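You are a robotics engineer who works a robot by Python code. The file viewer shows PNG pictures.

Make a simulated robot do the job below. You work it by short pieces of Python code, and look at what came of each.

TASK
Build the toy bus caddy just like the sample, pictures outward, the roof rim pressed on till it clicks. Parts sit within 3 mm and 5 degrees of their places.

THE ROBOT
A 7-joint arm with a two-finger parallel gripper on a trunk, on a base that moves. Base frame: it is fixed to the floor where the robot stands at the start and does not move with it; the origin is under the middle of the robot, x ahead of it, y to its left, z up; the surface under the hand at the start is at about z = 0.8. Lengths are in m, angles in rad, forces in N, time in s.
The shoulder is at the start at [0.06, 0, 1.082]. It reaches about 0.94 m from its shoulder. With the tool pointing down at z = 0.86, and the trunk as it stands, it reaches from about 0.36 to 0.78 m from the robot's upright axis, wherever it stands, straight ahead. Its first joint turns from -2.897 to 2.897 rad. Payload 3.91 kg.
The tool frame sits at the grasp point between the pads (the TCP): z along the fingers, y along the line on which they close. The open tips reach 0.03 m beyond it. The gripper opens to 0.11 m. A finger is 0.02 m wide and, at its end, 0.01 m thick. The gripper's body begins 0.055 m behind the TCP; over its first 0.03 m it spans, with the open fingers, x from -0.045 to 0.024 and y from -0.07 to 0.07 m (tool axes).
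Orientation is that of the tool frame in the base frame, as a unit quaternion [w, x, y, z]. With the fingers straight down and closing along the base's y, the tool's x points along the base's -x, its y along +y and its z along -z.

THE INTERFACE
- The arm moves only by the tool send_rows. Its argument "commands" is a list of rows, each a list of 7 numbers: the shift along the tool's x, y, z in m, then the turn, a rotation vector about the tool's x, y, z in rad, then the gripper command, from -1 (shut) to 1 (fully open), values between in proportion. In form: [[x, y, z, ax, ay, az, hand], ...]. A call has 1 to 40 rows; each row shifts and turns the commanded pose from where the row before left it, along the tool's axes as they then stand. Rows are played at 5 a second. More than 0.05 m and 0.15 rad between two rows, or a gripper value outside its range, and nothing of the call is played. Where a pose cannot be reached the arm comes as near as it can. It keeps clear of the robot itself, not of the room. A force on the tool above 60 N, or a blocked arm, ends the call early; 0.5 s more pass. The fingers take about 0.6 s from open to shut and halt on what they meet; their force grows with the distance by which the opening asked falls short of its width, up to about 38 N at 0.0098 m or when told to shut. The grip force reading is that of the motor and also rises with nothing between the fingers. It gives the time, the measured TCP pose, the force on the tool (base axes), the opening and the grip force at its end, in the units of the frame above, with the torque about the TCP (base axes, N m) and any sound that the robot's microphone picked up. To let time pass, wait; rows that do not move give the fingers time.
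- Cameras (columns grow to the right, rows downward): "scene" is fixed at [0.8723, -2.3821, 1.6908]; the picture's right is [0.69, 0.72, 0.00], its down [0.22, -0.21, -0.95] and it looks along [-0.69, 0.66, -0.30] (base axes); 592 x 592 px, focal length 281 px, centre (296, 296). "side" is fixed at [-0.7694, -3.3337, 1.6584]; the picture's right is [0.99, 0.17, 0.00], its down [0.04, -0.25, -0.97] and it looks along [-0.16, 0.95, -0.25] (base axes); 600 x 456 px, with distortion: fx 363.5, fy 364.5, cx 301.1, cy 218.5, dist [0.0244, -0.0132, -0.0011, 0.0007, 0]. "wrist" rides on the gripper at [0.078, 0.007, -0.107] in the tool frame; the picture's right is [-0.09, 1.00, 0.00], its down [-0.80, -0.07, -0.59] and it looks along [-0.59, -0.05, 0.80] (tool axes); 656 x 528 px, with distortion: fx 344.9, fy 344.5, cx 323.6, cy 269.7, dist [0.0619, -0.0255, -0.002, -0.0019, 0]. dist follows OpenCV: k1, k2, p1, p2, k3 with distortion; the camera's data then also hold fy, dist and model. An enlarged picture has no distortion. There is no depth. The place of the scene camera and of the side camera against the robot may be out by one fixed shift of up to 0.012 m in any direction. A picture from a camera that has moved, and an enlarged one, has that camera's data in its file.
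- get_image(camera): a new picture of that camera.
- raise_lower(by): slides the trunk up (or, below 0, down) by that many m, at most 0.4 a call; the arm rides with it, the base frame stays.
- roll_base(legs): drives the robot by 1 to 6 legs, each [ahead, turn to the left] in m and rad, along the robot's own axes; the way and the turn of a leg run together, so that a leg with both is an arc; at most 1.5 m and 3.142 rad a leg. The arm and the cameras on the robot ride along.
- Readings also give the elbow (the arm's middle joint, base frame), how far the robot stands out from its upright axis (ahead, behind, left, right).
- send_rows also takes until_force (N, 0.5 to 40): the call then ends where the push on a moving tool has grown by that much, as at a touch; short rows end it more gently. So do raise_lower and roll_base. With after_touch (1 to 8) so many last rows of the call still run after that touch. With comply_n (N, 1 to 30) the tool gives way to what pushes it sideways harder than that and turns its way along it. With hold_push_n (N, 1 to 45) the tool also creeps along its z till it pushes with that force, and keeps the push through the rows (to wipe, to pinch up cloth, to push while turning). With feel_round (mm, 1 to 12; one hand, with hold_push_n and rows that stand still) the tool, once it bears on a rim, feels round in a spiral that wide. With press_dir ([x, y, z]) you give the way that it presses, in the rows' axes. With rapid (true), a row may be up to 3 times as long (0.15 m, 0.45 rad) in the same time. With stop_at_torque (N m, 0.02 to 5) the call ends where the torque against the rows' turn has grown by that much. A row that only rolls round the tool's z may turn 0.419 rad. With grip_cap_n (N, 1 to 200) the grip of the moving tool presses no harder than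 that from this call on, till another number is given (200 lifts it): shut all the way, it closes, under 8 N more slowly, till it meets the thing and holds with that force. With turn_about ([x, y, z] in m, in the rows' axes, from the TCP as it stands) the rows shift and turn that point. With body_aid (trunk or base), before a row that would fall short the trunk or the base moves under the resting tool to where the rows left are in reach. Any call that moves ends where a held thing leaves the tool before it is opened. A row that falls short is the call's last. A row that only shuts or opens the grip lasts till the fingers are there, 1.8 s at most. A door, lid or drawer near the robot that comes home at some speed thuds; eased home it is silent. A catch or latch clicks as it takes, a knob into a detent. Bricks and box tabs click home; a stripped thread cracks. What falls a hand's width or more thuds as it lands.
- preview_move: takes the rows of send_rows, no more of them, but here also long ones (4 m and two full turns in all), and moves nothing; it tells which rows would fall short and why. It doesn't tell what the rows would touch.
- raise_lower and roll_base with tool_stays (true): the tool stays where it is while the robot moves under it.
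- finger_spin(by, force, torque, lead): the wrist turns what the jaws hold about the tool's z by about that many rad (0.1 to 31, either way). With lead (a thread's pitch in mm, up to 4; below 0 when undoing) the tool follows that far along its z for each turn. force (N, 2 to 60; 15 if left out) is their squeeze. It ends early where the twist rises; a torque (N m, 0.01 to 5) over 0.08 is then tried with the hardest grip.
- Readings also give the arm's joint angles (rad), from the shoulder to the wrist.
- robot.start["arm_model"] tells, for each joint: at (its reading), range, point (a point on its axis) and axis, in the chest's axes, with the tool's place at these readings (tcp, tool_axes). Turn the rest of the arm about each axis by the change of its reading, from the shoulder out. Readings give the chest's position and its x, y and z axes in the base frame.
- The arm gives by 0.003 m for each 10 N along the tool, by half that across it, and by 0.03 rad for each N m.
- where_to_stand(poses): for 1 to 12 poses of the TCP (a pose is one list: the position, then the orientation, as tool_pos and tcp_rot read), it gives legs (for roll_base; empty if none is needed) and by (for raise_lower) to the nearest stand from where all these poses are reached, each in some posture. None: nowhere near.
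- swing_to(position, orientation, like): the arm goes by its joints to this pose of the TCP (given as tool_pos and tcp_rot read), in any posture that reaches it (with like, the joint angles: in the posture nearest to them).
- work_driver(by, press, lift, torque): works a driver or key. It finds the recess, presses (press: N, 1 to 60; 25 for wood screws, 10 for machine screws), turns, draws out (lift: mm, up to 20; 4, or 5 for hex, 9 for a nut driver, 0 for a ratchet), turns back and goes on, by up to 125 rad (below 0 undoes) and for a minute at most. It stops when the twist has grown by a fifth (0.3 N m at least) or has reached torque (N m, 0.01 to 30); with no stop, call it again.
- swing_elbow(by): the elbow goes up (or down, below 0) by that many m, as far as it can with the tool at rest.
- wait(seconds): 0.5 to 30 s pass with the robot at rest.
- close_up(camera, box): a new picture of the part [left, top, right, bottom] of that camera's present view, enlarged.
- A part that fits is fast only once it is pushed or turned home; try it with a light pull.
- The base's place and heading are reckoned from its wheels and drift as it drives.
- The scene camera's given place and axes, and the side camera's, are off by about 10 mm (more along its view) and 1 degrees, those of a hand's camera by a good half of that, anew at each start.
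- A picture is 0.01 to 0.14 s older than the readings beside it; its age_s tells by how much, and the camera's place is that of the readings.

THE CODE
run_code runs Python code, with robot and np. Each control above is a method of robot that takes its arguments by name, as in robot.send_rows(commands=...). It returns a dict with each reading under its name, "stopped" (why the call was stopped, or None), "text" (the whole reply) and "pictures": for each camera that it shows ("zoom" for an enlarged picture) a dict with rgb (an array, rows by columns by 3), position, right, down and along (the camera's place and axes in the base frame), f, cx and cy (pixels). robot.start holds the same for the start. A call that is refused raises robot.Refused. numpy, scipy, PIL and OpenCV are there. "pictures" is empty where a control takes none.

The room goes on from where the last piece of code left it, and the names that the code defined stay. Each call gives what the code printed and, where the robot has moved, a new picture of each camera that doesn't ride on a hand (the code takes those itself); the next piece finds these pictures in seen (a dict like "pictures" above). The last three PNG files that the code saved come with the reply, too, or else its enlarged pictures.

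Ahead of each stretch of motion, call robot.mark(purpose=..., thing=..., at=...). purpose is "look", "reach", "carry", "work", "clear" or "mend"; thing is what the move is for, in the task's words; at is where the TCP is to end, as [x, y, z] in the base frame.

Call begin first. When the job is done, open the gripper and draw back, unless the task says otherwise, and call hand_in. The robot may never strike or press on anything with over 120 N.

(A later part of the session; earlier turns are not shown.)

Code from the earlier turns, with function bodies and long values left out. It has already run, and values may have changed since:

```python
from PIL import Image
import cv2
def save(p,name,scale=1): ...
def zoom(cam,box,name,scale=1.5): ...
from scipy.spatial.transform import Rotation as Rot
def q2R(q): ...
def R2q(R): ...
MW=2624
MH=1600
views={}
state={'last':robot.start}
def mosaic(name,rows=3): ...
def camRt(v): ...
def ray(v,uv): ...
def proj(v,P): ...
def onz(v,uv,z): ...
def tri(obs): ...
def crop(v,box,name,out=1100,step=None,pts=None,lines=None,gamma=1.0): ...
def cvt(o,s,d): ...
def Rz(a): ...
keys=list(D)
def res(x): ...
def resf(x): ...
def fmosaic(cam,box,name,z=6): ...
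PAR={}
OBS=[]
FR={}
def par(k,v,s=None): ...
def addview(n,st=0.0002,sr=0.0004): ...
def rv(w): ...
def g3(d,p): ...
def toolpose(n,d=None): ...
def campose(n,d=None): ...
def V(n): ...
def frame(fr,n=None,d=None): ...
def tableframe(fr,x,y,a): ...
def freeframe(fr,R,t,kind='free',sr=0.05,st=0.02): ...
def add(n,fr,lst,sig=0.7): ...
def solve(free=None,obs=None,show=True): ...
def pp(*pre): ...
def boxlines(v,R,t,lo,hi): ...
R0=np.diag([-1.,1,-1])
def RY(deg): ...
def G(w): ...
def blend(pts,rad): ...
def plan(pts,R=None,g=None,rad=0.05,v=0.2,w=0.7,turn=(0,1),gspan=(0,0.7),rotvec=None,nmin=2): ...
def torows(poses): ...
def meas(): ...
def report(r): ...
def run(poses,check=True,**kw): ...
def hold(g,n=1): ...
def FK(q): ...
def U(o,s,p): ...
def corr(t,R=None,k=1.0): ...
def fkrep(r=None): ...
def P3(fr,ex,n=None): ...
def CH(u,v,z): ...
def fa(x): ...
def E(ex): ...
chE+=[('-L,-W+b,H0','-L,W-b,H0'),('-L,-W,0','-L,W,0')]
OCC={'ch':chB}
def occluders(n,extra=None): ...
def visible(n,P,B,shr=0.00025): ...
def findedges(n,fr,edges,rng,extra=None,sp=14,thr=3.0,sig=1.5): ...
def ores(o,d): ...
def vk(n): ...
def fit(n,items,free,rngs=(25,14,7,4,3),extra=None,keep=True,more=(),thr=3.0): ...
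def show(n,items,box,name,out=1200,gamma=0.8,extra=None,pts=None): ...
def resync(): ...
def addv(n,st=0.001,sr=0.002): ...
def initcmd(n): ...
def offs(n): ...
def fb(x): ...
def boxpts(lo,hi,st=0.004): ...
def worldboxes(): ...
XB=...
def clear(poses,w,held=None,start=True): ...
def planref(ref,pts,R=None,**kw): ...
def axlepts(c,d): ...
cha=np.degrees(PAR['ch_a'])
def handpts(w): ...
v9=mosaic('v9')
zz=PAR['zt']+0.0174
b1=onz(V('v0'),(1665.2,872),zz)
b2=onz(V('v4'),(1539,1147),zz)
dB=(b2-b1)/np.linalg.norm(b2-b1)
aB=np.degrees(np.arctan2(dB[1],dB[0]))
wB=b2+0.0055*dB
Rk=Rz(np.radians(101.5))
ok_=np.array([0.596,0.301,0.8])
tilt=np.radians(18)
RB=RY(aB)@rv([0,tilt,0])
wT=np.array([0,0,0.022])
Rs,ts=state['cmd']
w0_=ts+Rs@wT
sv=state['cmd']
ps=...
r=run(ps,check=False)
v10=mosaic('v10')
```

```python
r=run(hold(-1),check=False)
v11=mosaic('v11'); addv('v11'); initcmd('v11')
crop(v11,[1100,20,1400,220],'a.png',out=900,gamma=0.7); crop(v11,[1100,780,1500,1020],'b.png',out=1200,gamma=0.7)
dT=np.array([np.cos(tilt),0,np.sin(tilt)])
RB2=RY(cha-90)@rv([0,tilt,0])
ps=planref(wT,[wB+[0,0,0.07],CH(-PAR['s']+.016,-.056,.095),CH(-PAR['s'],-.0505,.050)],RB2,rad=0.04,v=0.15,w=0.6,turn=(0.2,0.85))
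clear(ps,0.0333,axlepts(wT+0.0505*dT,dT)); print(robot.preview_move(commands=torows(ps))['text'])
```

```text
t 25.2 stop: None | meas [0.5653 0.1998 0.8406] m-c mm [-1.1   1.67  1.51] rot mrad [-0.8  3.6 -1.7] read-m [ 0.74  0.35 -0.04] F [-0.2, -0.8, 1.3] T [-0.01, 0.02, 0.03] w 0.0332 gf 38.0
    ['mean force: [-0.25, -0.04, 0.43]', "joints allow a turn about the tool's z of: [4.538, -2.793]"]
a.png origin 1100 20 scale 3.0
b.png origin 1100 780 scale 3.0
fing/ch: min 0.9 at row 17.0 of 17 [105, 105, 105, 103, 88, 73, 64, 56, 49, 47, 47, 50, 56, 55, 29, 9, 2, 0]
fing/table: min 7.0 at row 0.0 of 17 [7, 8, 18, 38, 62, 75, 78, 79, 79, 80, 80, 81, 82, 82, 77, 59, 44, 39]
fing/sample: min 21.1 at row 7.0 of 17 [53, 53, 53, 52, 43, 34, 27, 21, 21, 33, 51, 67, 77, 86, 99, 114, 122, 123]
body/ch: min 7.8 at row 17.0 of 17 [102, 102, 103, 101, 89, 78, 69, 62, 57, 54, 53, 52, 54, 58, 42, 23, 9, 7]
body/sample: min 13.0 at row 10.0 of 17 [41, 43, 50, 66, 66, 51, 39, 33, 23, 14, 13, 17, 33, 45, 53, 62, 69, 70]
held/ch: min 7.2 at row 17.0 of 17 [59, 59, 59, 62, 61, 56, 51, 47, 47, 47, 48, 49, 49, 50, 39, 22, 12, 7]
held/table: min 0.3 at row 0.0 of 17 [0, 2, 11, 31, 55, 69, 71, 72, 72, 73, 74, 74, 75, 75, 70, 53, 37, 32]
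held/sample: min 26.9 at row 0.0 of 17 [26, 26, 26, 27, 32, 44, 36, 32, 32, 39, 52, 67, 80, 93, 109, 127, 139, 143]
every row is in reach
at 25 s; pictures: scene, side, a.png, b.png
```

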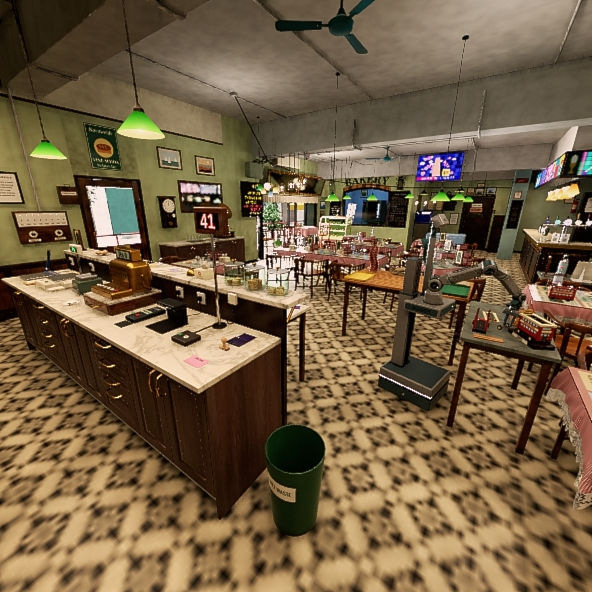

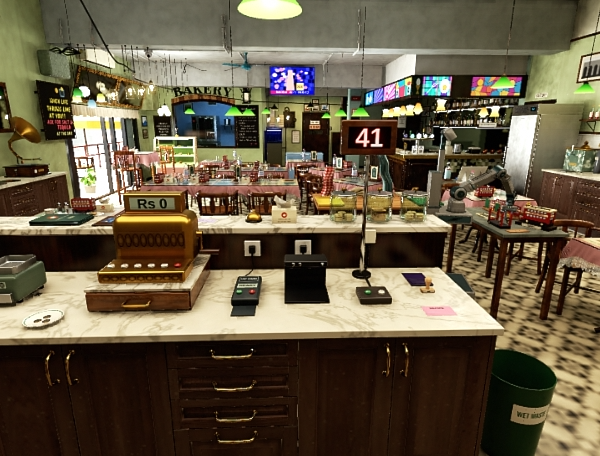

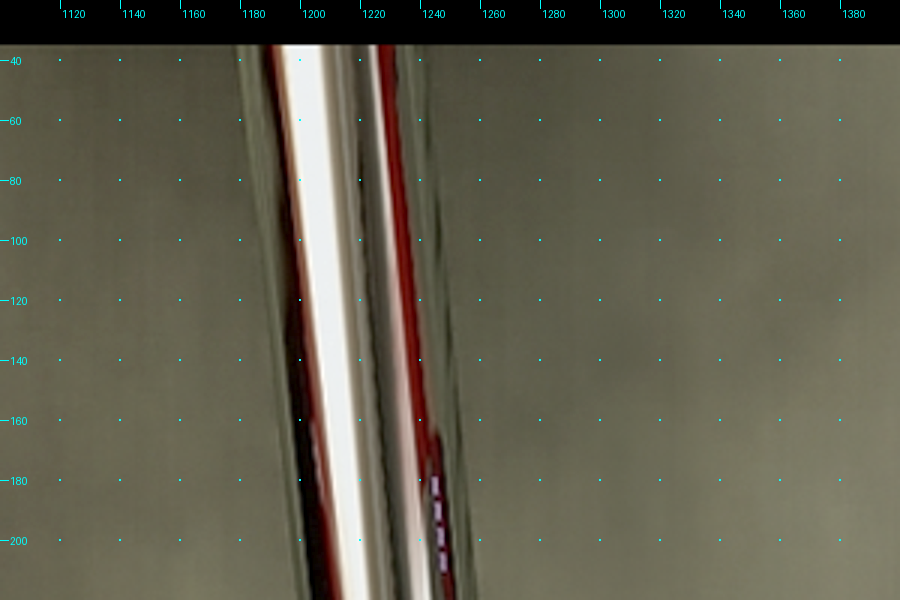

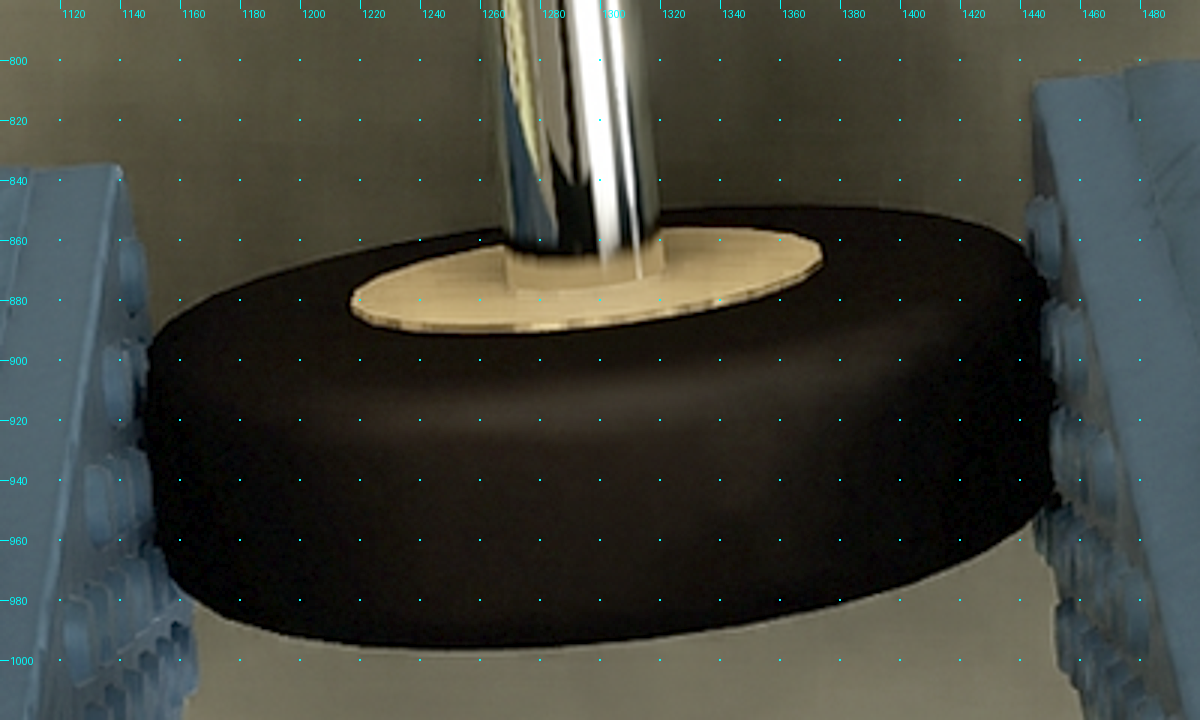

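```python
Rt_,tt_=toolpose('v11'); v=V('v11')
h_=Rt_.T@(onz(v,(1295.7,872.7),zz-0.0005)-tt_); e_=Rt_.T@(onz(v,(1228.5,200),zz-0.0005)-tt_)
dT=(e_-h_)/np.linalg.norm(e_-h_); wT=h_-0.0055*dT; print(wT,dT)
dw=RB2@dT; RB2=Rz(PAR['ch_a']+np.pi/2-np.arctan2(dw[1],dw[0]))@RB2; print(RB2@dT)
Rs,ts=state['cmd']; w0_=ts+Rs@wT
ps=planref(wT,[w0_+[0,0,0.06],(0.515,0.11,0.885),CH(-PAR['s']+.016,-.056,.09),CH(-PAR['s'],-.051,.050)],RB2,rad=0.04,v=0.15,w=0.6,turn=(0.2,0.85))
clear(ps,0.0333,axlepts(wT+0.0505*dT,dT))
robot.mark(purpose='carry',thing='second axle with wheels',at=list(map(float,ps[-1][1]-[0,0,0.016])))
r=run(ps,check=False); fkrep()
if r['stopped']: resync()
def look(n,rngs=(14,7,4,3),keep=True,ed=None):
    mosaic(n); addv(n); initcmd(n); fit(n,[('ch',ed or chE)],vk(n),rngs=rngs,keep=keep); offs(n)
chE2=[e for e in chE if not(e[0].endswith('-W,H0') and e[1].endswith(',W,H0'))]
look('v12',ed=chE2)
show('v12',[('ch',chE)],[700,0,1900,1300],'a.png',out=1300,pts=proj(V('v12'),[CH(-PAR['s'],k,.05) for k in(-.045,-.02,0,.02,.035)]))
Rt_,tt_=toolpose('v12'); Rch,tch=frame('ch'); print([Rch.T@(tt_+Rt_@(wT+k*dT)-tch)*1000 for k in(0,.101)])
```

```text
[0.0006 0.0001 0.0231] [ 0.9507 -0.0093  0.3098]
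[-0.9836 -0.1802 -0.0009]
fing/ch: min 2.0 at row 16.0 of 16 [105, 105, 105, 97, 74, 58, 46, 37, 32, 31, 35, 44, 56, 36, 12, 3, 2]
fing/table: min 7.0 at row 0.0 of 16 [7, 8, 18, 39, 61, 70, 71, 73, 74, 75, 76, 77, 77, 76, 60, 45, 40]
body/ch: min 8.8 at row 16.0 of 16 [102, 102, 102, 95, 76, 66, 57, 49, 44, 42, 42, 43, 48, 42, 24, 11, 8]
body/sample: min 24.2 at row 9.7 of 16 [41, 43, 50, 67, 65, 55, 50, 43, 30, 28, 24, 33, 45, 53, 59, 67, 69]
held/ch: min 7.0 at row 16.0 of 16 [59, 59, 59, 61, 54, 43, 39, 40, 41, 42, 43, 43, 44, 42, 24, 12, 6]
held/table: min -0.6 at row 0.0 of 16 [0, 1, 11, 32, 53, 62, 64, 65, 66, 67, 68, 69, 70, 68, 53, 38, 32]
held/sample: min 26.4 at row 0.0 of 16 [26, 26, 26, 28, 41, 48, 46, 45, 48, 58, 71, 83, 93, 106, 124, 138, 143]
t 28.8 stop: None | meas [ 0.4954 -0.0383  0.8725] m-c mm [-1.5  -0.58  0.23] rot mrad [-3.1 -0.8  3.2] read-m [0.56 0.92 2.03] F [-0.4, 0.6, -0.6] T [0.0, -0.05, 0.04] w 0.0332 gf 37.6
    ["joints allow a turn about the tool's z of: [4.189, -3.665]"]
FK-c [0.1  0.09 0.36] [-2.  -1.3  2.1] read-c [-0.94  0.35  2.26] [-2.6 -1.9  2.9] chest [0.0011, 0.0003, 1.0806] q [0.279, 0.74, 0.295, 1.855, -0.333, 0.911, 0.049]
v12 ch 213 pts, med 0.99 rms 1.49 | 
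v12 true-cmd mm [-0.87  0.42  1.7 ] mrad [-17.2   5.2   1.8]
a.png origin 700 0 scale 1.0
[array([-59.5432, -50.043 ,  51.7606]), array([-59.719 ,  50.9541,  52.5011])]
at 29 s; pictures: scene, side, a.png
```

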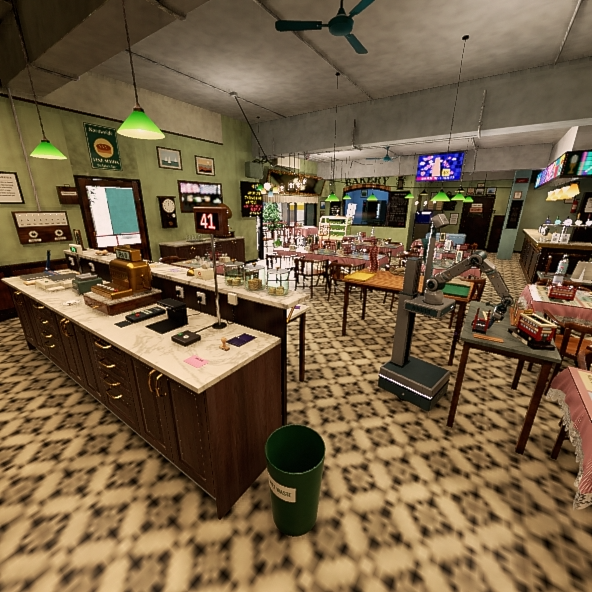

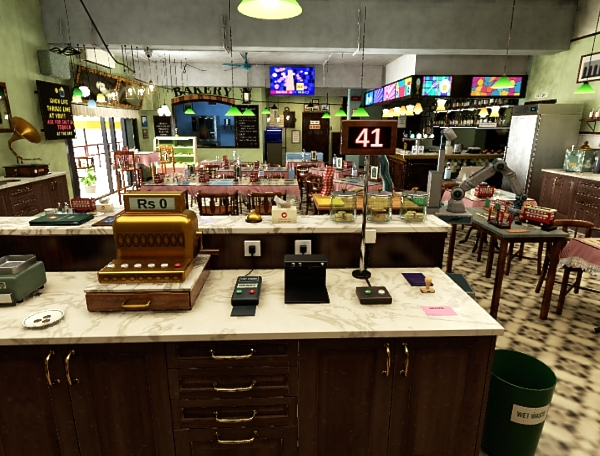

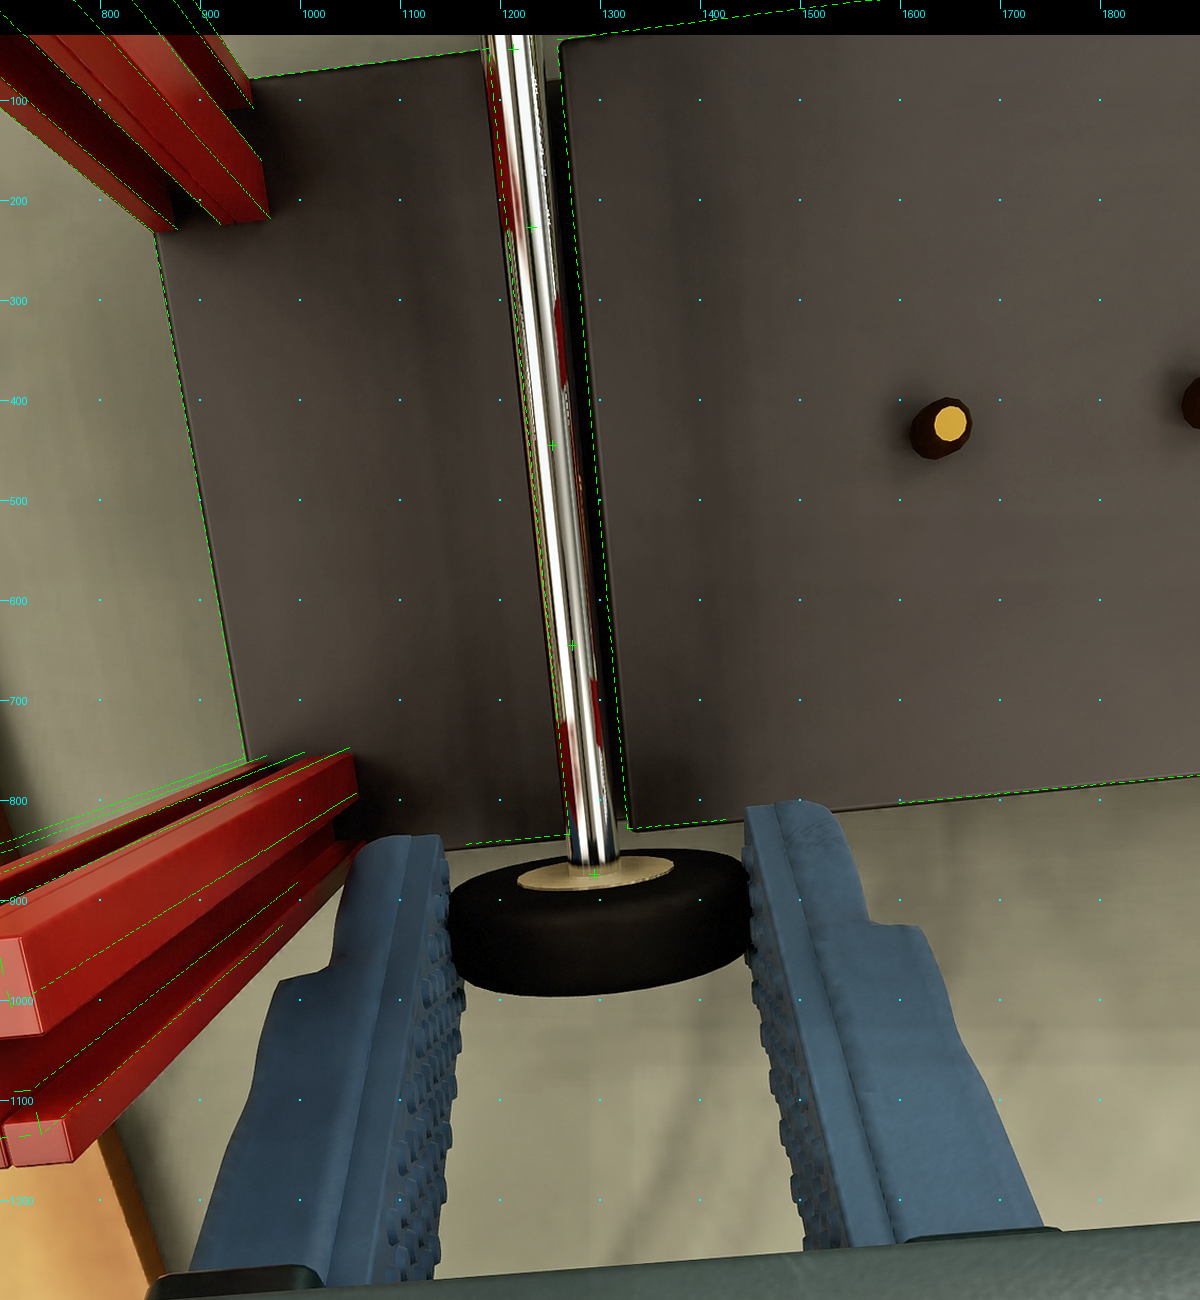

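```python
def coarse(n,fr,edges,span=0.0035,step=0.0004,extra=None,blur=2.0,axes=None):
    """best world shift of the frame's edges against the picture"""
    v=V(n); vv=views[n]; B=occluders(n,extra); Ps=[];Ns=[]
    im=cv2.GaussianBlur((255*(vv['rgb']/255.)**0.75).astype(np.float32),(0,0),blur); gx=cv2.Sobel(im,cv2.CV_32F,1,0)/8; gy=cv2.Sobel(im,cv2.CV_32F,0,1)/8; Hh,Ww=im.shape[:2]
    for e in edges:
        A=P3(fr,e,n)
        if (((A-v['position'])@v['along'])<0.02).any(): continue
        u=proj(v,A); ln=np.linalg.norm(u[1]-u[0])
        if ln<10: continue
        m=int(np.clip(ln/18,1,12)); P=A[0]+((np.arange(m)+.5)/m)[:,None]*(A[1]-A[0]); q=proj(v,P); d=(u[1]-u[0])/ln
        ok=visible(n,P,B)&(q[:,0]>90)&(q[:,0]<Ww-90)&(q[:,1]>80)&(q[:,1]<Hh-80); Ps+=list(P[ok]); Ns+=[[-d[1],d[0]]]*int(ok.sum())
    Ps=np.array(Ps);Ns=np.array(Ns); span=np.broadcast_to(span,3); Ax=np.eye(3) if axes is None else axes
    gs=[np.arange(-s,s+1e-9,step) if s>0 else np.zeros(1) for s in span]; Sx=np.stack([x.ravel() for x in np.meshgrid(*gs)],1)@Ax.T; sc=[]
    R,t=campose(n)
    for i in range(0,len(Sx),500):
        c=((Ps-t)[None]+Sx[i:i+500,None])@R; X=np.clip((v['cx']+v['f']*c[...,0]/c[...,2]).astype(int),0,Ww-1); Y=np.clip((v['cy']+v['f']*c[...,1]/c[...,2]).astype(int),0,Hh-1)
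        g=np.linalg.norm(gx[Y,X]*Ns[None,:,0,None]+gy[Y,X]*Ns[None,:,1,None],axis=2); sc+=list(np.sqrt(g).mean(1))
    return Sx[int(np.argmax(sc))]
def align(n,ed,fr='ch',keep=True,span=0.0035,extra=None):
    addv(n,0.001,0.001); initcmd(n)
    for c in'xyz': PAR[f'{n}_r{c}']=0.
    s=coarse(n,fr,ed,span=span,extra=extra)
    for i,c in enumerate('xyz'): PAR[f'{n}_t{c}']-=float(s[i])
    fit(n,[(fr,ed)],vk(n),rngs=(6,4,3),keep=keep,extra=extra); offs(n)
def look(n,ed=None,**kw): mosaic(n); align(n,ed or chE,**kw)
align('v12',chE2); align('v8',chE2); align('v9',chE)
solve(show=False); pp('zt','he_*','ch_*',*keys)
for n in('v5','v6','v7','v8','v9','v12'): offs(n)
pp('v12*','v7*')
Rt_,tt_=toolpose('v12'); Rch,tch=frame('ch'); print([Rch.T@(tt_+Rt_@(wT+k*dT)-tch)*1000 for k in(0,.101)])
show('v12',[('ch',chE)],[500,0,1500,1300],'a.png',out=1000,pts=proj(V('v12'),[CH(-PAR['s'],k,.05) for k in(-.045,-.02,0,.02,.035)]))
```

```text
v12 ch 380 pts, med 0.37 rms 0.72 | 
v12 true-cmd mm [-1.58 -1.    1.25] mrad [-1.5 -1.3 -0.3]
v8 ch 362 pts, med 0.46 rms 0.81 | 
v8 true-cmd mm [-1.33  0.38  0.66] mrad [ 0.7 -0.5 -2.3]
v9 ch 454 pts, med 0.55 rms 0.86 | 
v9 true-cmd mm [-0.96 -0.49  0.21] mrad [ 1.  -0.4 -5.5]
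L=104.44±0.20; W=43.67±0.08; H0=25.66±0.15; H1=130.58±0.28; a=9.76±0.02; b=13.75±0.03; g0=2.79±0.01; g1=7.93±0.02; s=59.75±0.11; sw=3.82±0.02; sd=11.54±0.40; p=15.95±0.08; ph=8.32±0.23; zt=800.76±0.71; he_tx=2.23±0.16; he_rx=-18.44±0.49; he_ty=-2.81±0.10; he_ry=-6.41±0.48; he_tz=-7.25±0.53; he_rz=1.10±0.70; ch_x=428.20±0.32; ch_y=10.78±0.32; ch_a=1753.46±0.84
v5 true-cmd mm [-0.52  0.17 -0.47] mrad [-2.2 -1.9  0.7]
v6 true-cmd mm [ 0.14 -0.58 -0.36] mrad [-2.2 -3.1 -1.3]
v7 true-cmd mm [-1.19  0.34 -0.81] mrad [-0.9  1.7  5. ]
v8 true-cmd mm [-1.67  0.61  0.69] mrad [ 0.  -0.1 -1. ]
v9 true-cmd mm [-1.29 -0.28  0.25] mrad [ 0.1  0.1 -4.1]
v12 true-cmd mm [-1.73 -0.69  1.26] mrad [-2.6 -1.   1. ]
v7_tx=0.00±0.33; v7_rx=0.76±0.71; v7_ty=1.03±0.28; v7_ry=2.50±0.57; v7_tz=-0.33±0.29; v7_rz=1.48±0.57; v12_tx=-0.23±0.34; v12_rx=0.50±0.63; v12_ty=-0.11±0.38; v12_ry=-0.22±0.58; v12_tz=1.03±0.29; v12_rz=-2.18±0.58
[array([-60.4638, -49.2363,  51.0085]), array([-60.4163,  51.7636,  50.8655])]
a.png origin 500 0 scale 0.7692
at 29 s; pictures: a.png
```

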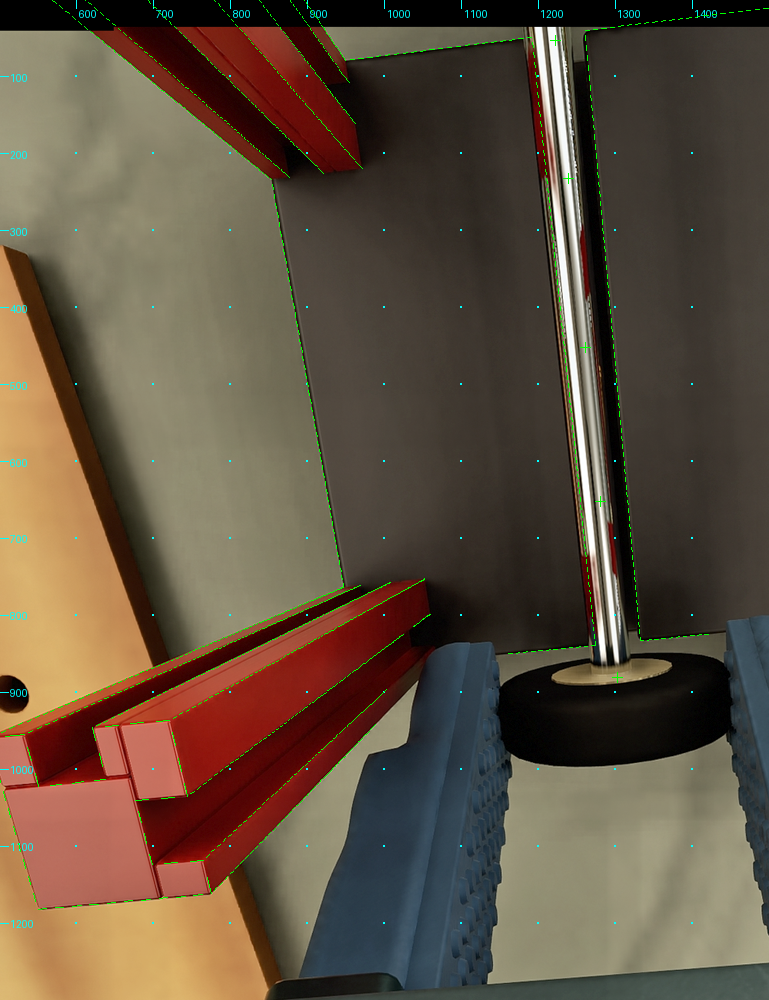

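```python
def dCH(u,v,z): return frame('ch')[0]@np.array([u,v,z])*0.001
t_=state['cmd'][1]
r=run(plan([t_+dCH(.7,-1.3,-6),t_+dCH(.7,-1.3,-18.5)],rad=0.004,v=0.03),check=False,until_force=3); fkrep()
if r['stopped']: resync()
look('v13',chE2)
Rt_,tt_=toolpose('v13'); Rch,tch=frame('ch'); ends=np.array([Rch.T@(tt_+Rt_@(wT+k*dT)-tch)*1000 for k in(0,.101)]); print(ends)
if r['stopped'] is None and np.abs(ends[:,0]+59.75).max()<1.3:
    robot.mark(purpose='clear',thing='second axle with wheels',at=list(map(float,state['cmd'][1])))
    r=run(hold(G(0.038),2),check=False)
v14=mosaic('v14'); crop(v14,[900,0,1700,1100],'a.png',out=900,gamma=0.7)
zoom('side',[486,207,516,230],'b.png',1.5)
```

```text
t 30.3 stop: None | meas [ 0.4958 -0.0373  0.8529] m-c mm [-2.3  -0.45 -0.85] rot mrad [-2.3  1.2  4.5] read-m [ 0.91 -0.63  0.12] F [1.3, -0.9, -1.2] T [0.02, -0.03, -0.02] w 0.0332 gf 37.8
    ["joints allow a turn about the tool's z of: [4.189, -3.665]"]
FK-c [-0.38 -1.49 -0.79] [-3.3  1.5  2.3] read-c [-1.39 -1.08 -0.74] [-0.8  0.2  2.5] chest [0.0011, 0.0004, 1.0806] q [0.269, 0.782, 0.281, 1.847, -0.346, 0.88, 0.058]
v13 ch 354 pts, med 0.42 rms 0.94 | 
v13 true-cmd mm [-1.61 -1.61  0.25] mrad [-2.5 -0.8  2. ]
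[[-60.6916 -50.4882  31.4986]
 [-60.7435  50.5117  31.371 ]]
t 31.3 stop: None | meas [ 0.4958 -0.0375  0.8529] m-c mm [-2.24 -0.68 -0.83] rot mrad [-2.5  0.7  4.2] read-m [ 0.95 -0.6   0.2 ] F [0.2, 0.1, -0.7] T [-0.03, 0.02, 0.03] w 0.0387 gf 0.0
    ['mean force: [0.07, 0.4, 0.24]', "joints allow a turn about the tool's z of: [4.189, -3.665]"]
a.png origin 900 0 scale 0.8182
at 31 s; pictures: scene, side, a.png, b.png
```

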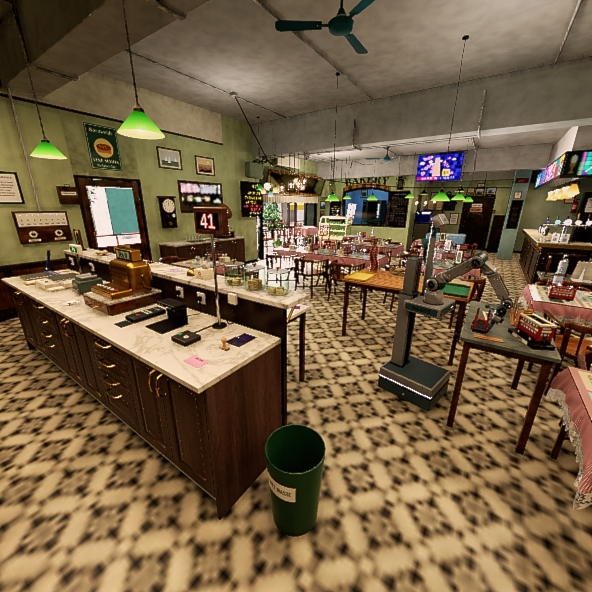

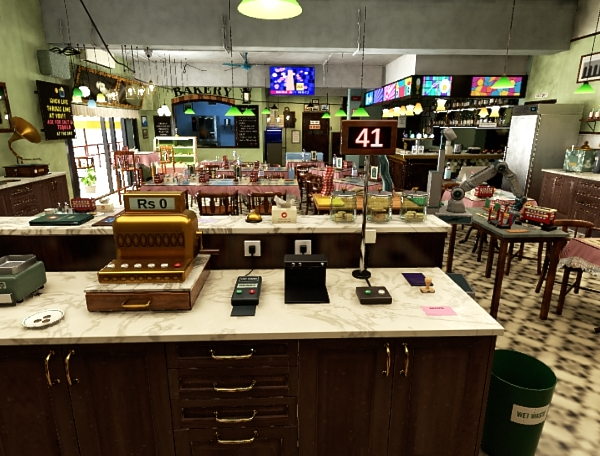

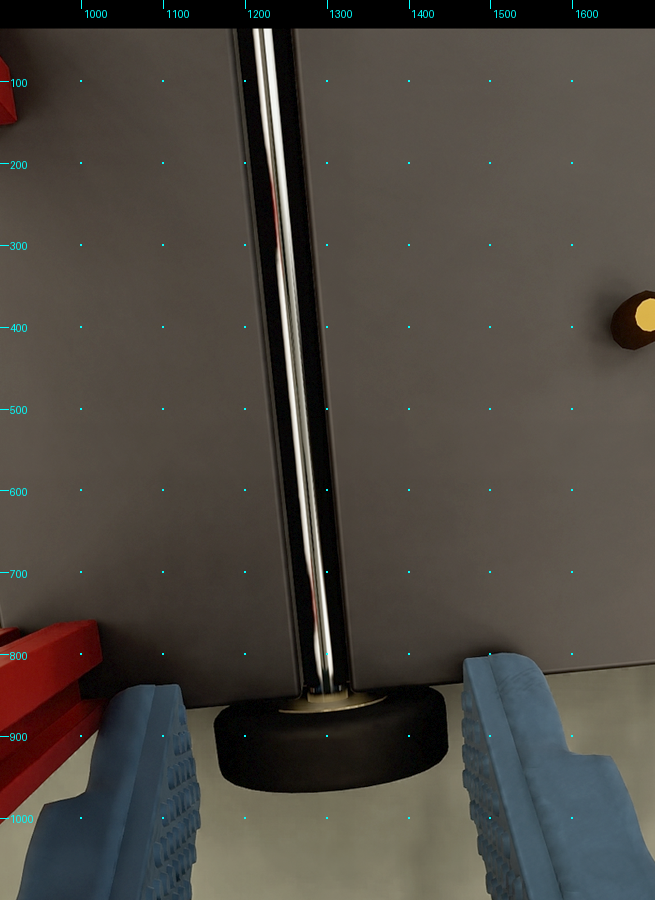

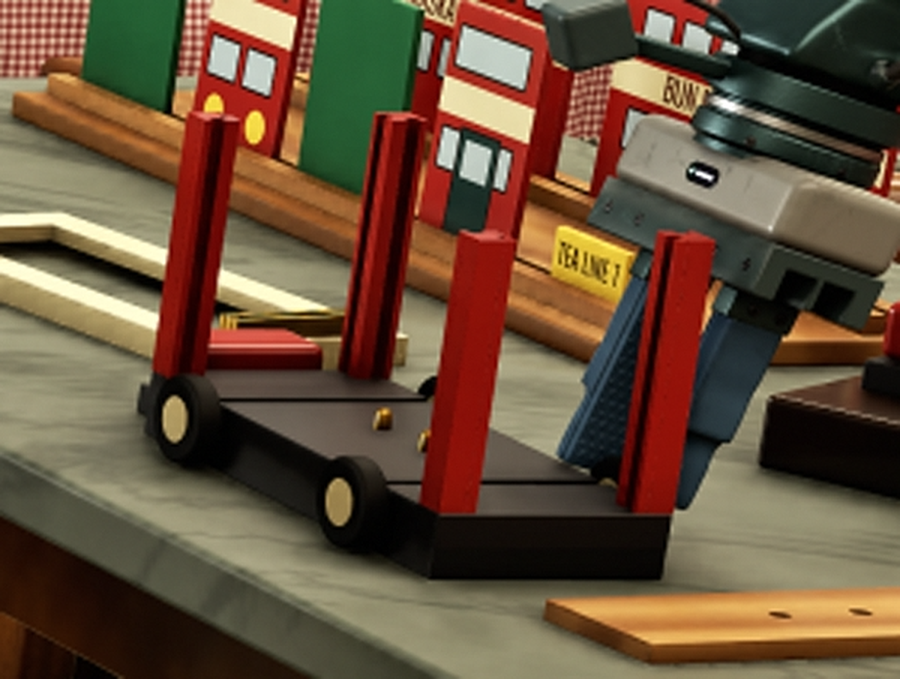

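```python
plE=[('-pL,-pW,pT','pL,-pW,pT'),('-pL,pW,pT','pL,pW,pT'),('-pL,-pW,pT','-pL,pW,pT'),('pL,-pW,pT','pL,pW,pT'),('-pL,-pW,0','pL,-pW,0'),('-pL,pW,0','pL,pW,0'),('-pL,-pW,0','-pL,pW,0'),('pL,-pW,0','pL,pW,0')]
OCC['pl']=[('-pL,-pW,0','pL,pW,pT')]
pc=frame('pl')[1]; pla=np.degrees(PAR['pl_a']); print(pc,pla)
t_=state['cmd'][1]
ps=plan([t_+[0.045,0.008,0.04],(0.552,-0.10,0.895),pc+[0.004,-0.003,0.088],pc+[0,0,0.055]],RY(pla),G(0.074),rad=0.03,v=0.13,turn=(0.45,0.9),gspan=(0.3,0.8))
clear(ps,0.06)
robot.mark(purpose='reach',thing='floor plate',at=list(map(float,pc+[0,0,0.031])))
r=run(ps,check=False); fkrep()
if r['stopped']: resync()
mosaic('v15'); addv('v15',0.001,0.0015)
show('v15',[('pl',plE),('ch',chE)],[600,0,2624,1400],'a.png',out=1518,pts=proj(V('v15'),P3('pl',['-p,0,pT','p,0,pT'])))
```

```text
[ 0.5202 -0.1488  0.8008] 17.239103804471217
fing/ch: min -2.8 at row 0.0 of 11 [-2, -1, 4, 16, 32, 41, 38, 29, 23, 23, 27, 26]
fing/pl: min 17.8 at row 11.0 of 11 [47, 47, 48, 52, 56, 54, 54, 53, 50, 36, 22, 17]
fing/table: min 21.4 at row 0.0 of 11 [21, 22, 27, 38, 52, 60, 61, 60, 57, 43, 29, 25]
body/ch: min 6.2 at row 8.7 of 11 [10, 11, 17, 29, 47, 57, 51, 34, 15, 6, 8, 7]
t 34.0 stop: None | meas [ 0.5205 -0.1485  0.8571] m-c mm [0.32 0.29 1.31] rot mrad [ 0.3 -0.8 -0.6] read-m [ 0.15 -0.8  -1.56] F [0.0, -0.3, -0.6] T [-0.02, 0.0, 0.0] w 0.074 gf 0.1
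    ["joints allow a turn about the tool's z of: [4.538, -3.316]"]
FK-c [ 0.69 -0.13 -1.79] [-0.9  1.8 -0.1] read-c [ 0.47 -0.51 -0.26] [-2.  -0.3  2.1] chest [0.001, 0.0003, 1.0806] q [0.546, 0.735, 0.298, 1.909, -0.386, 0.555, -0.29]
a.png origin 600 0 scale 0.75
at 34 s; pictures: scene, side, a.png
```

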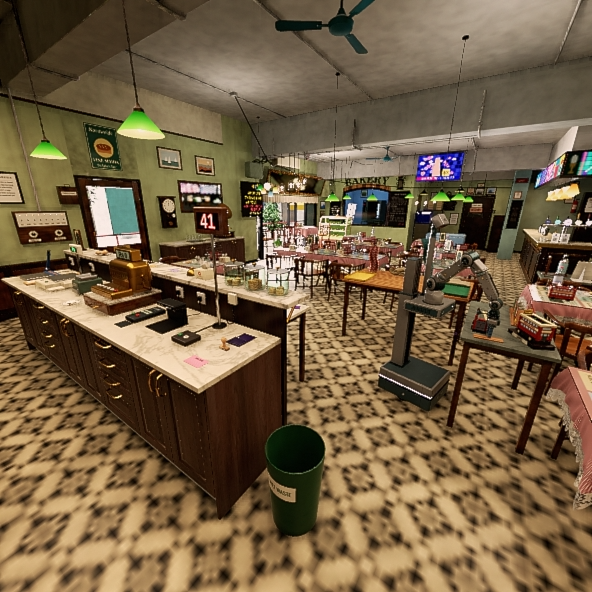

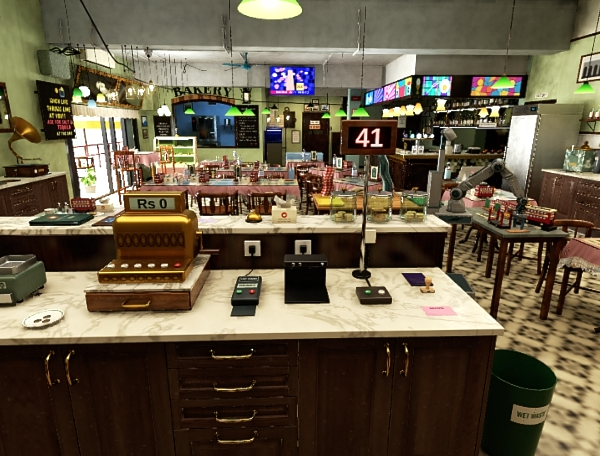

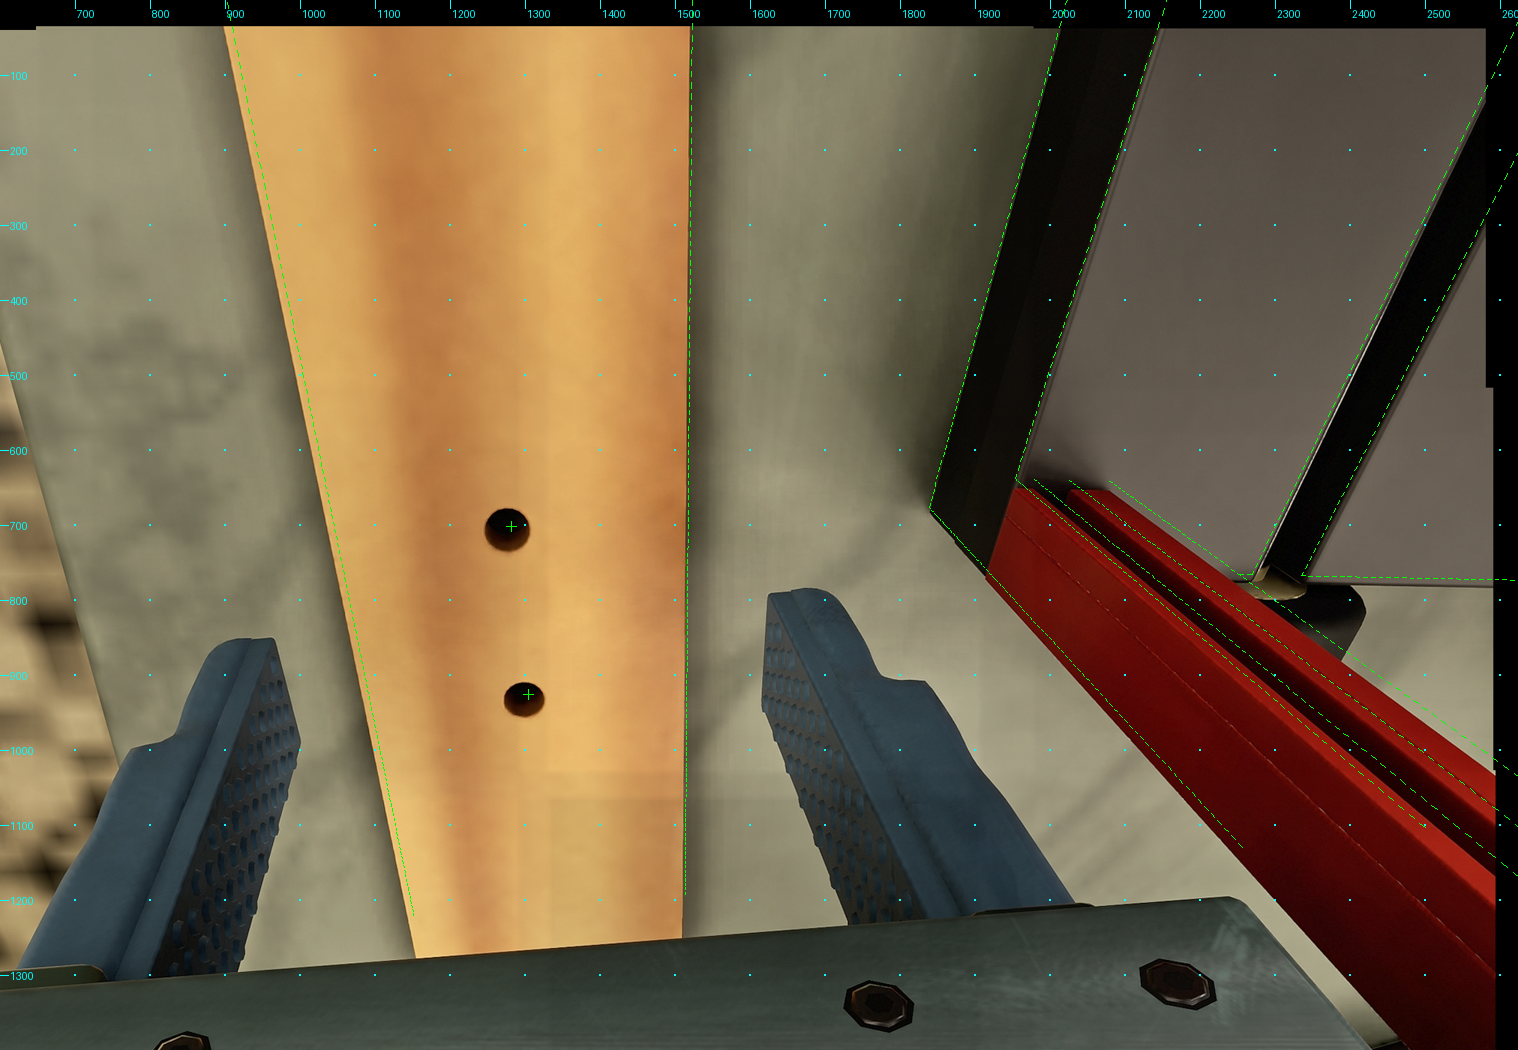

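```python
align('v15',chE)
add('v15','pl',cvt((600,0),0.75,[('-p,0,pT',(507,530)),('p,0,pT',(524,699.5))]),1.0)
add('v15','tool',cvt((600,0),0.75,[('padx,0.037+pado,padz',(768.5,593)),('padx,-0.037-pado,padz',(274.5,637.5))]),1.0)
fit('v15',[('pl',plE),('ch',chE)],vk('v15'),rngs=(6,4,3)); fit('v0',[('pl',plE[:4]),('ch',chE)],vk('v0'),rngs=(3,))
solve(show=False); pp('zt','he_*','pad*','ch_*','pl_*','pL','pW','pT','p','H0','H1'); offs('v15')
Rt_,tt_=toolpose('v15'); Rp,tp_=frame('pl'); print('tips in plate frame',Rp.T@(tt_+Rt_@[0,0,.03]-tp_)*1000, Rot.from_matrix(Rp.T@Rt_@R0).as_rotvec()*1000)
```

```text
v15 ch 162 pts, med 0.46 rms 0.94 | 
v15 true-cmd mm [-0.59  0.71 -0.23] mrad [-2.6 -0.6 -2. ]
v15 pl 40 pts, med 0.51 rms 0.74 | v15 ch 164 pts, med 0.57 rms 0.98 | 
v0 pl 55 pts, med 0.1 rms 0.15 | v0 ch 652 pts, med 0.23 rms 0.4 | 
H0=25.54±0.11; H1=130.44±0.24; p=15.96±0.07; zt=800.96±0.66; he_tx=2.28±0.15; he_rx=-18.10±0.43; he_ty=-2.77±0.09; he_ry=-6.71±0.43; he_tz=-7.27±0.53; he_rz=1.09±0.66; padx=9.66±0.04; padz=29.91±0.47; ch_x=428.20±0.29; ch_y=10.79±0.28; ch_a=1753.71±0.78; pl_x=520.15±0.41; pl_y=-148.80±0.46; pl_a=300.84±1.02; pL=87.54±0.16; pW=28.85±0.07; pT=7.10±0.17; pado=0.83±0.08
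v15 true-cmd mm [-0.24  1.1  -0.44] mrad [-1.9 -1.3  0.9]
tips in plate frame [ 0.1883  1.0393 24.3635] [-2.205  -0.6511  0.913 ]
at 34 s; pictures: none, as the robot has not moved
```

```python
t_=state['cmd'][1]
r=run(plan([t_+Rp@np.array([-.2,-1.0,-24.1])*.001],v=0.06,g=G(0.068)),check=False); fkrep()
mosaic('v16'); align('v16',chE,keep=False); fit('v16',[('pl',plE),('ch',chE)],vk('v16'),rngs=(6,4,3),keep=False)
Rt_,tt_=toolpose('v16'); tipz=(Rp.T@(tt_+Rt_@[0,0,.03]-tp_)*1000); print('tips',tipz)
if tipz[2]<1.3:
    r=run(hold(-1),check=False,grip_cap_n=25)
    mosaic('v17'); addv('v17')
    robot.mark(purpose='carry',thing='floor plate',at=list(map(float,CH(0,0,0.056))))
    t_=state['cmd'][1]
    r=run(plan([t_+[0.001,-0.003,0.025]],v=0.07),check=False)
    mosaic('v18'); addv('v18')
    a=views['v17']['rgb'][600:1300,850:1750]; b_=views['v18']['rgb'][600:1300,850:1750]; Image.fromarray(np.hstack([a,b_])).save('a.png')
    zoom('side',[500,210,536,237],'b.png',1.5)
```

```text
t 35.5 stop: None | meas [ 0.5186 -0.1487  0.8323] m-c mm [-1.69  1.14  0.64] rot mrad [-0.2  0.1  0.5] read-m [-0.84 -0.33 -1.89] F [-0.2, 0.6, -0.4] T [-0.01, -0.05, -0.03] w 0.0683 gf 0.0
    ["joints allow a turn about the tool's z of: [4.538, -3.316]"]
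FK-c [-1.03  0.21 -0.8 ] [-1.   0.5 -1.4] read-c [-2.53  0.81 -1.26] [-2.3  1.7  0.2] chest [0.001, 0.0003, 1.0806] q [0.529, 0.78, 0.272, 1.909, -0.403, 0.506, -0.276]
v16 ch 125 pts, med 0.43 rms 0.87 | 
v16 true-cmd mm [-3.03  0.4   1.14] mrad [-2.4 -0.2 -0.6]
v16 pl 35 pts, med 0.46 rms 0.59 | v16 ch 119 pts, med 0.48 rms 1.09 | 
tips [-2.4095  0.7941  0.8237]
t 36.3 stop: None | meas [ 0.5186 -0.1486  0.8321] m-c mm [-1.77  1.25  0.46] rot mrad [-0.1 -0.2  0.5] read-m [-0.76 -0.34 -2.01] F [-0.5, -0.4, 0.6] T [0.01, -0.04, -0.02] w 0.0572 gf 22.4
    ['mean force: [0.07, -0.1, -0.03]', "joints allow a turn about the tool's z of: [4.538, -3.316]"]
t 37.4 stop: None | meas [ 0.5191 -0.1536  0.8571] m-c mm [-2.24 -0.82  0.42] rot mrad [-0.7  1.4  0.5] read-m [-0.39  1.83  0.22] F [0.3, -0.4, -1.4] T [-0.02, 0.02, 0.02] w 0.0572 gf 22.6
    ["joints allow a turn about the tool's z of: [4.538, -3.316]"]
at 37 s; pictures: scene, side, a.png, b.png
```

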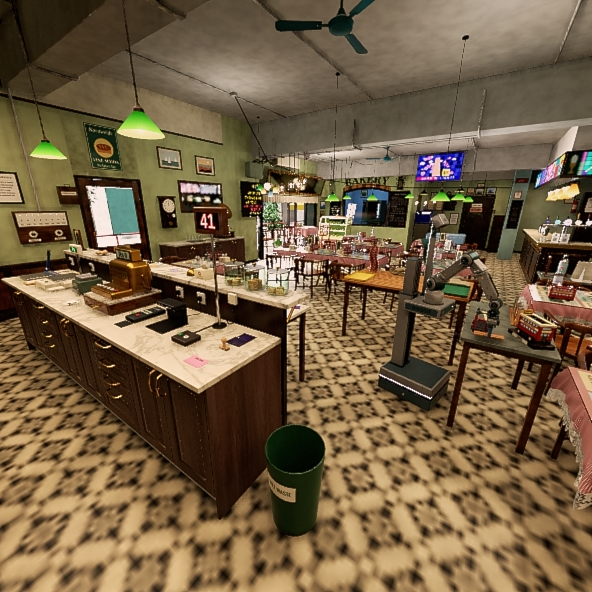

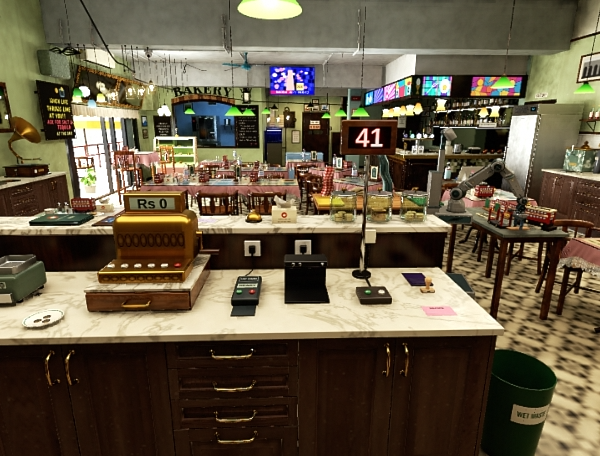

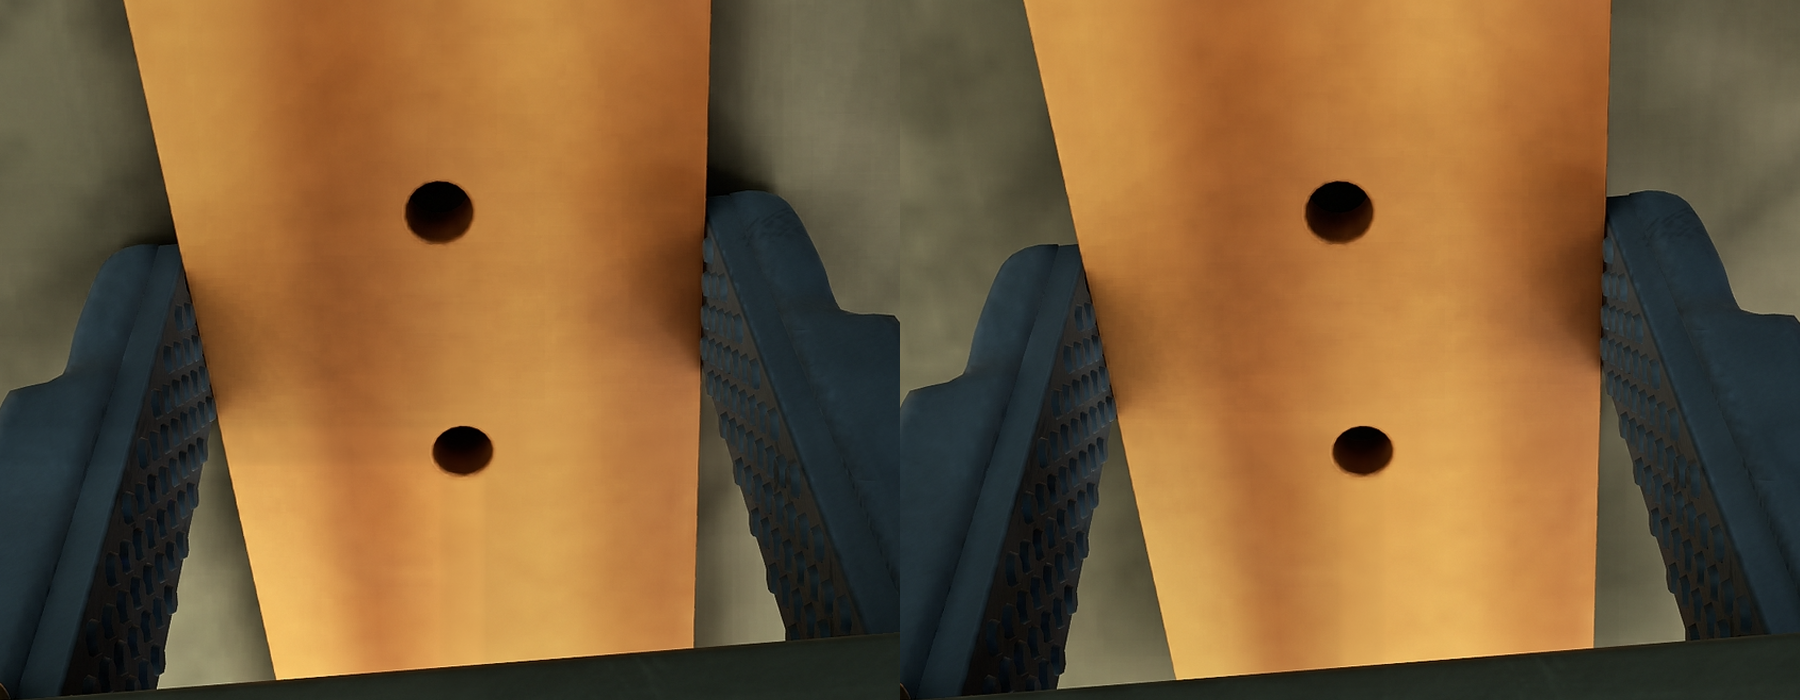

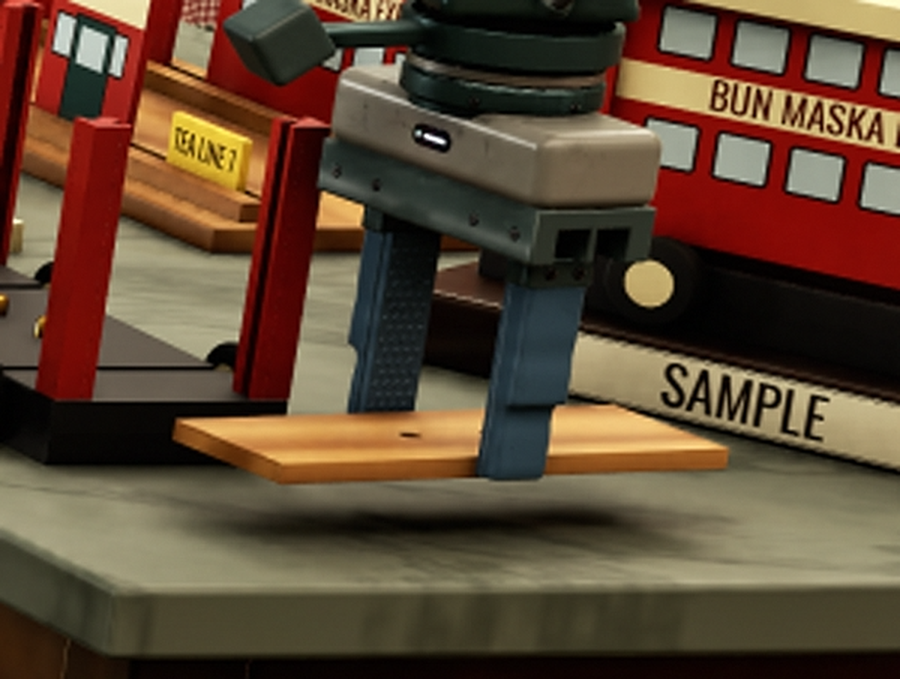

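```python
OCC.pop('pl')
freeframe('plh',R0,[-0.002,0,0.031],'held',sr=[0.004,0.004,0.02],st=[0.005,0.001,0.001])
add('v18','plh',[('-p,0,pT',(850+439,600+212)),('p,0,pT',(850+463,600+450))],1.0)
fit('v18',[('plh',plE[:2])],vk('plh'),rngs=(12,6,3),more=OBS[-1:]); pp('plh*')
def inhand(fr): return rv(g3(PAR,fr+'_r'))@FR[fr][1], g3(PAR,fr+'_t')
def toolfor(fr,Rw_,tw_):
    Rh,th=inhand(fr); R=Rw_@Rh.T; return R,np.array(tw_)-R@th
def heldpts(fr,lo,hi):
    Rh,th=inhand(fr); return boxpts(lo,hi)@Rh.T+th
def inch(fr,n):
    Rf,tf=frame(fr,n); Rch,tch=frame('ch'); return Rch.T@Rf,Rch.T@(tf-tch)
Rch,tch=frame('ch')
Rg_,tg_=toolfor('plh',Rch,CH(0,0,0.143)); off0=np.array([-0.0012,0,0.0003])
t_=state['cmd'][1]
ps=plan([(t_[0],t_[1],0.995),(*(tg_-off0)[:2],0.995),tg_-off0],Rg_,rad=[0.04,0.021],v=0.17,w=0.75,turn=(0.27,0.97))
clear(ps,0.057,heldpts('plh',(-.0876,-.029,0),(.0876,.029,.007))); print(robot.preview_move(commands=torows(ps))['text'])
```

```text
v18 plh 27 pts, med 0.14 rms 0.17 | 
plh_tx=-1.91±0.12; plh_rx=0.10±3.86; plh_ty=-0.01±0.03; plh_ry=-0.56±2.29; plh_tz=30.32±0.14; plh_rz=0.99±0.62
fing/table: min 25.7 at row 0.0 of 16 [25, 27, 38, 62, 94, 125, 149, 160, 163, 164, 164, 164, 164, 164, 163, 149, 143]
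body/ch: min 12.1 at row 0.0 of 16 [12, 12, 12, 20, 50, 81, 104, 115, 118, 118, 118, 118, 118, 119, 122, 115, 109]
held/ch: min 12.6 at row 16.0 of 16 [45, 45, 45, 45, 46, 44, 40, 34, 33, 33, 33, 33, 33, 33, 32, 18, 12]
held/table: min 25.3 at row 0.0 of 16 [25, 27, 38, 62, 94, 125, 149, 160, 163, 163, 163, 163, 163, 163, 162, 149, 142]
every row is in reach
at 37 s; pictures: scene, side
```

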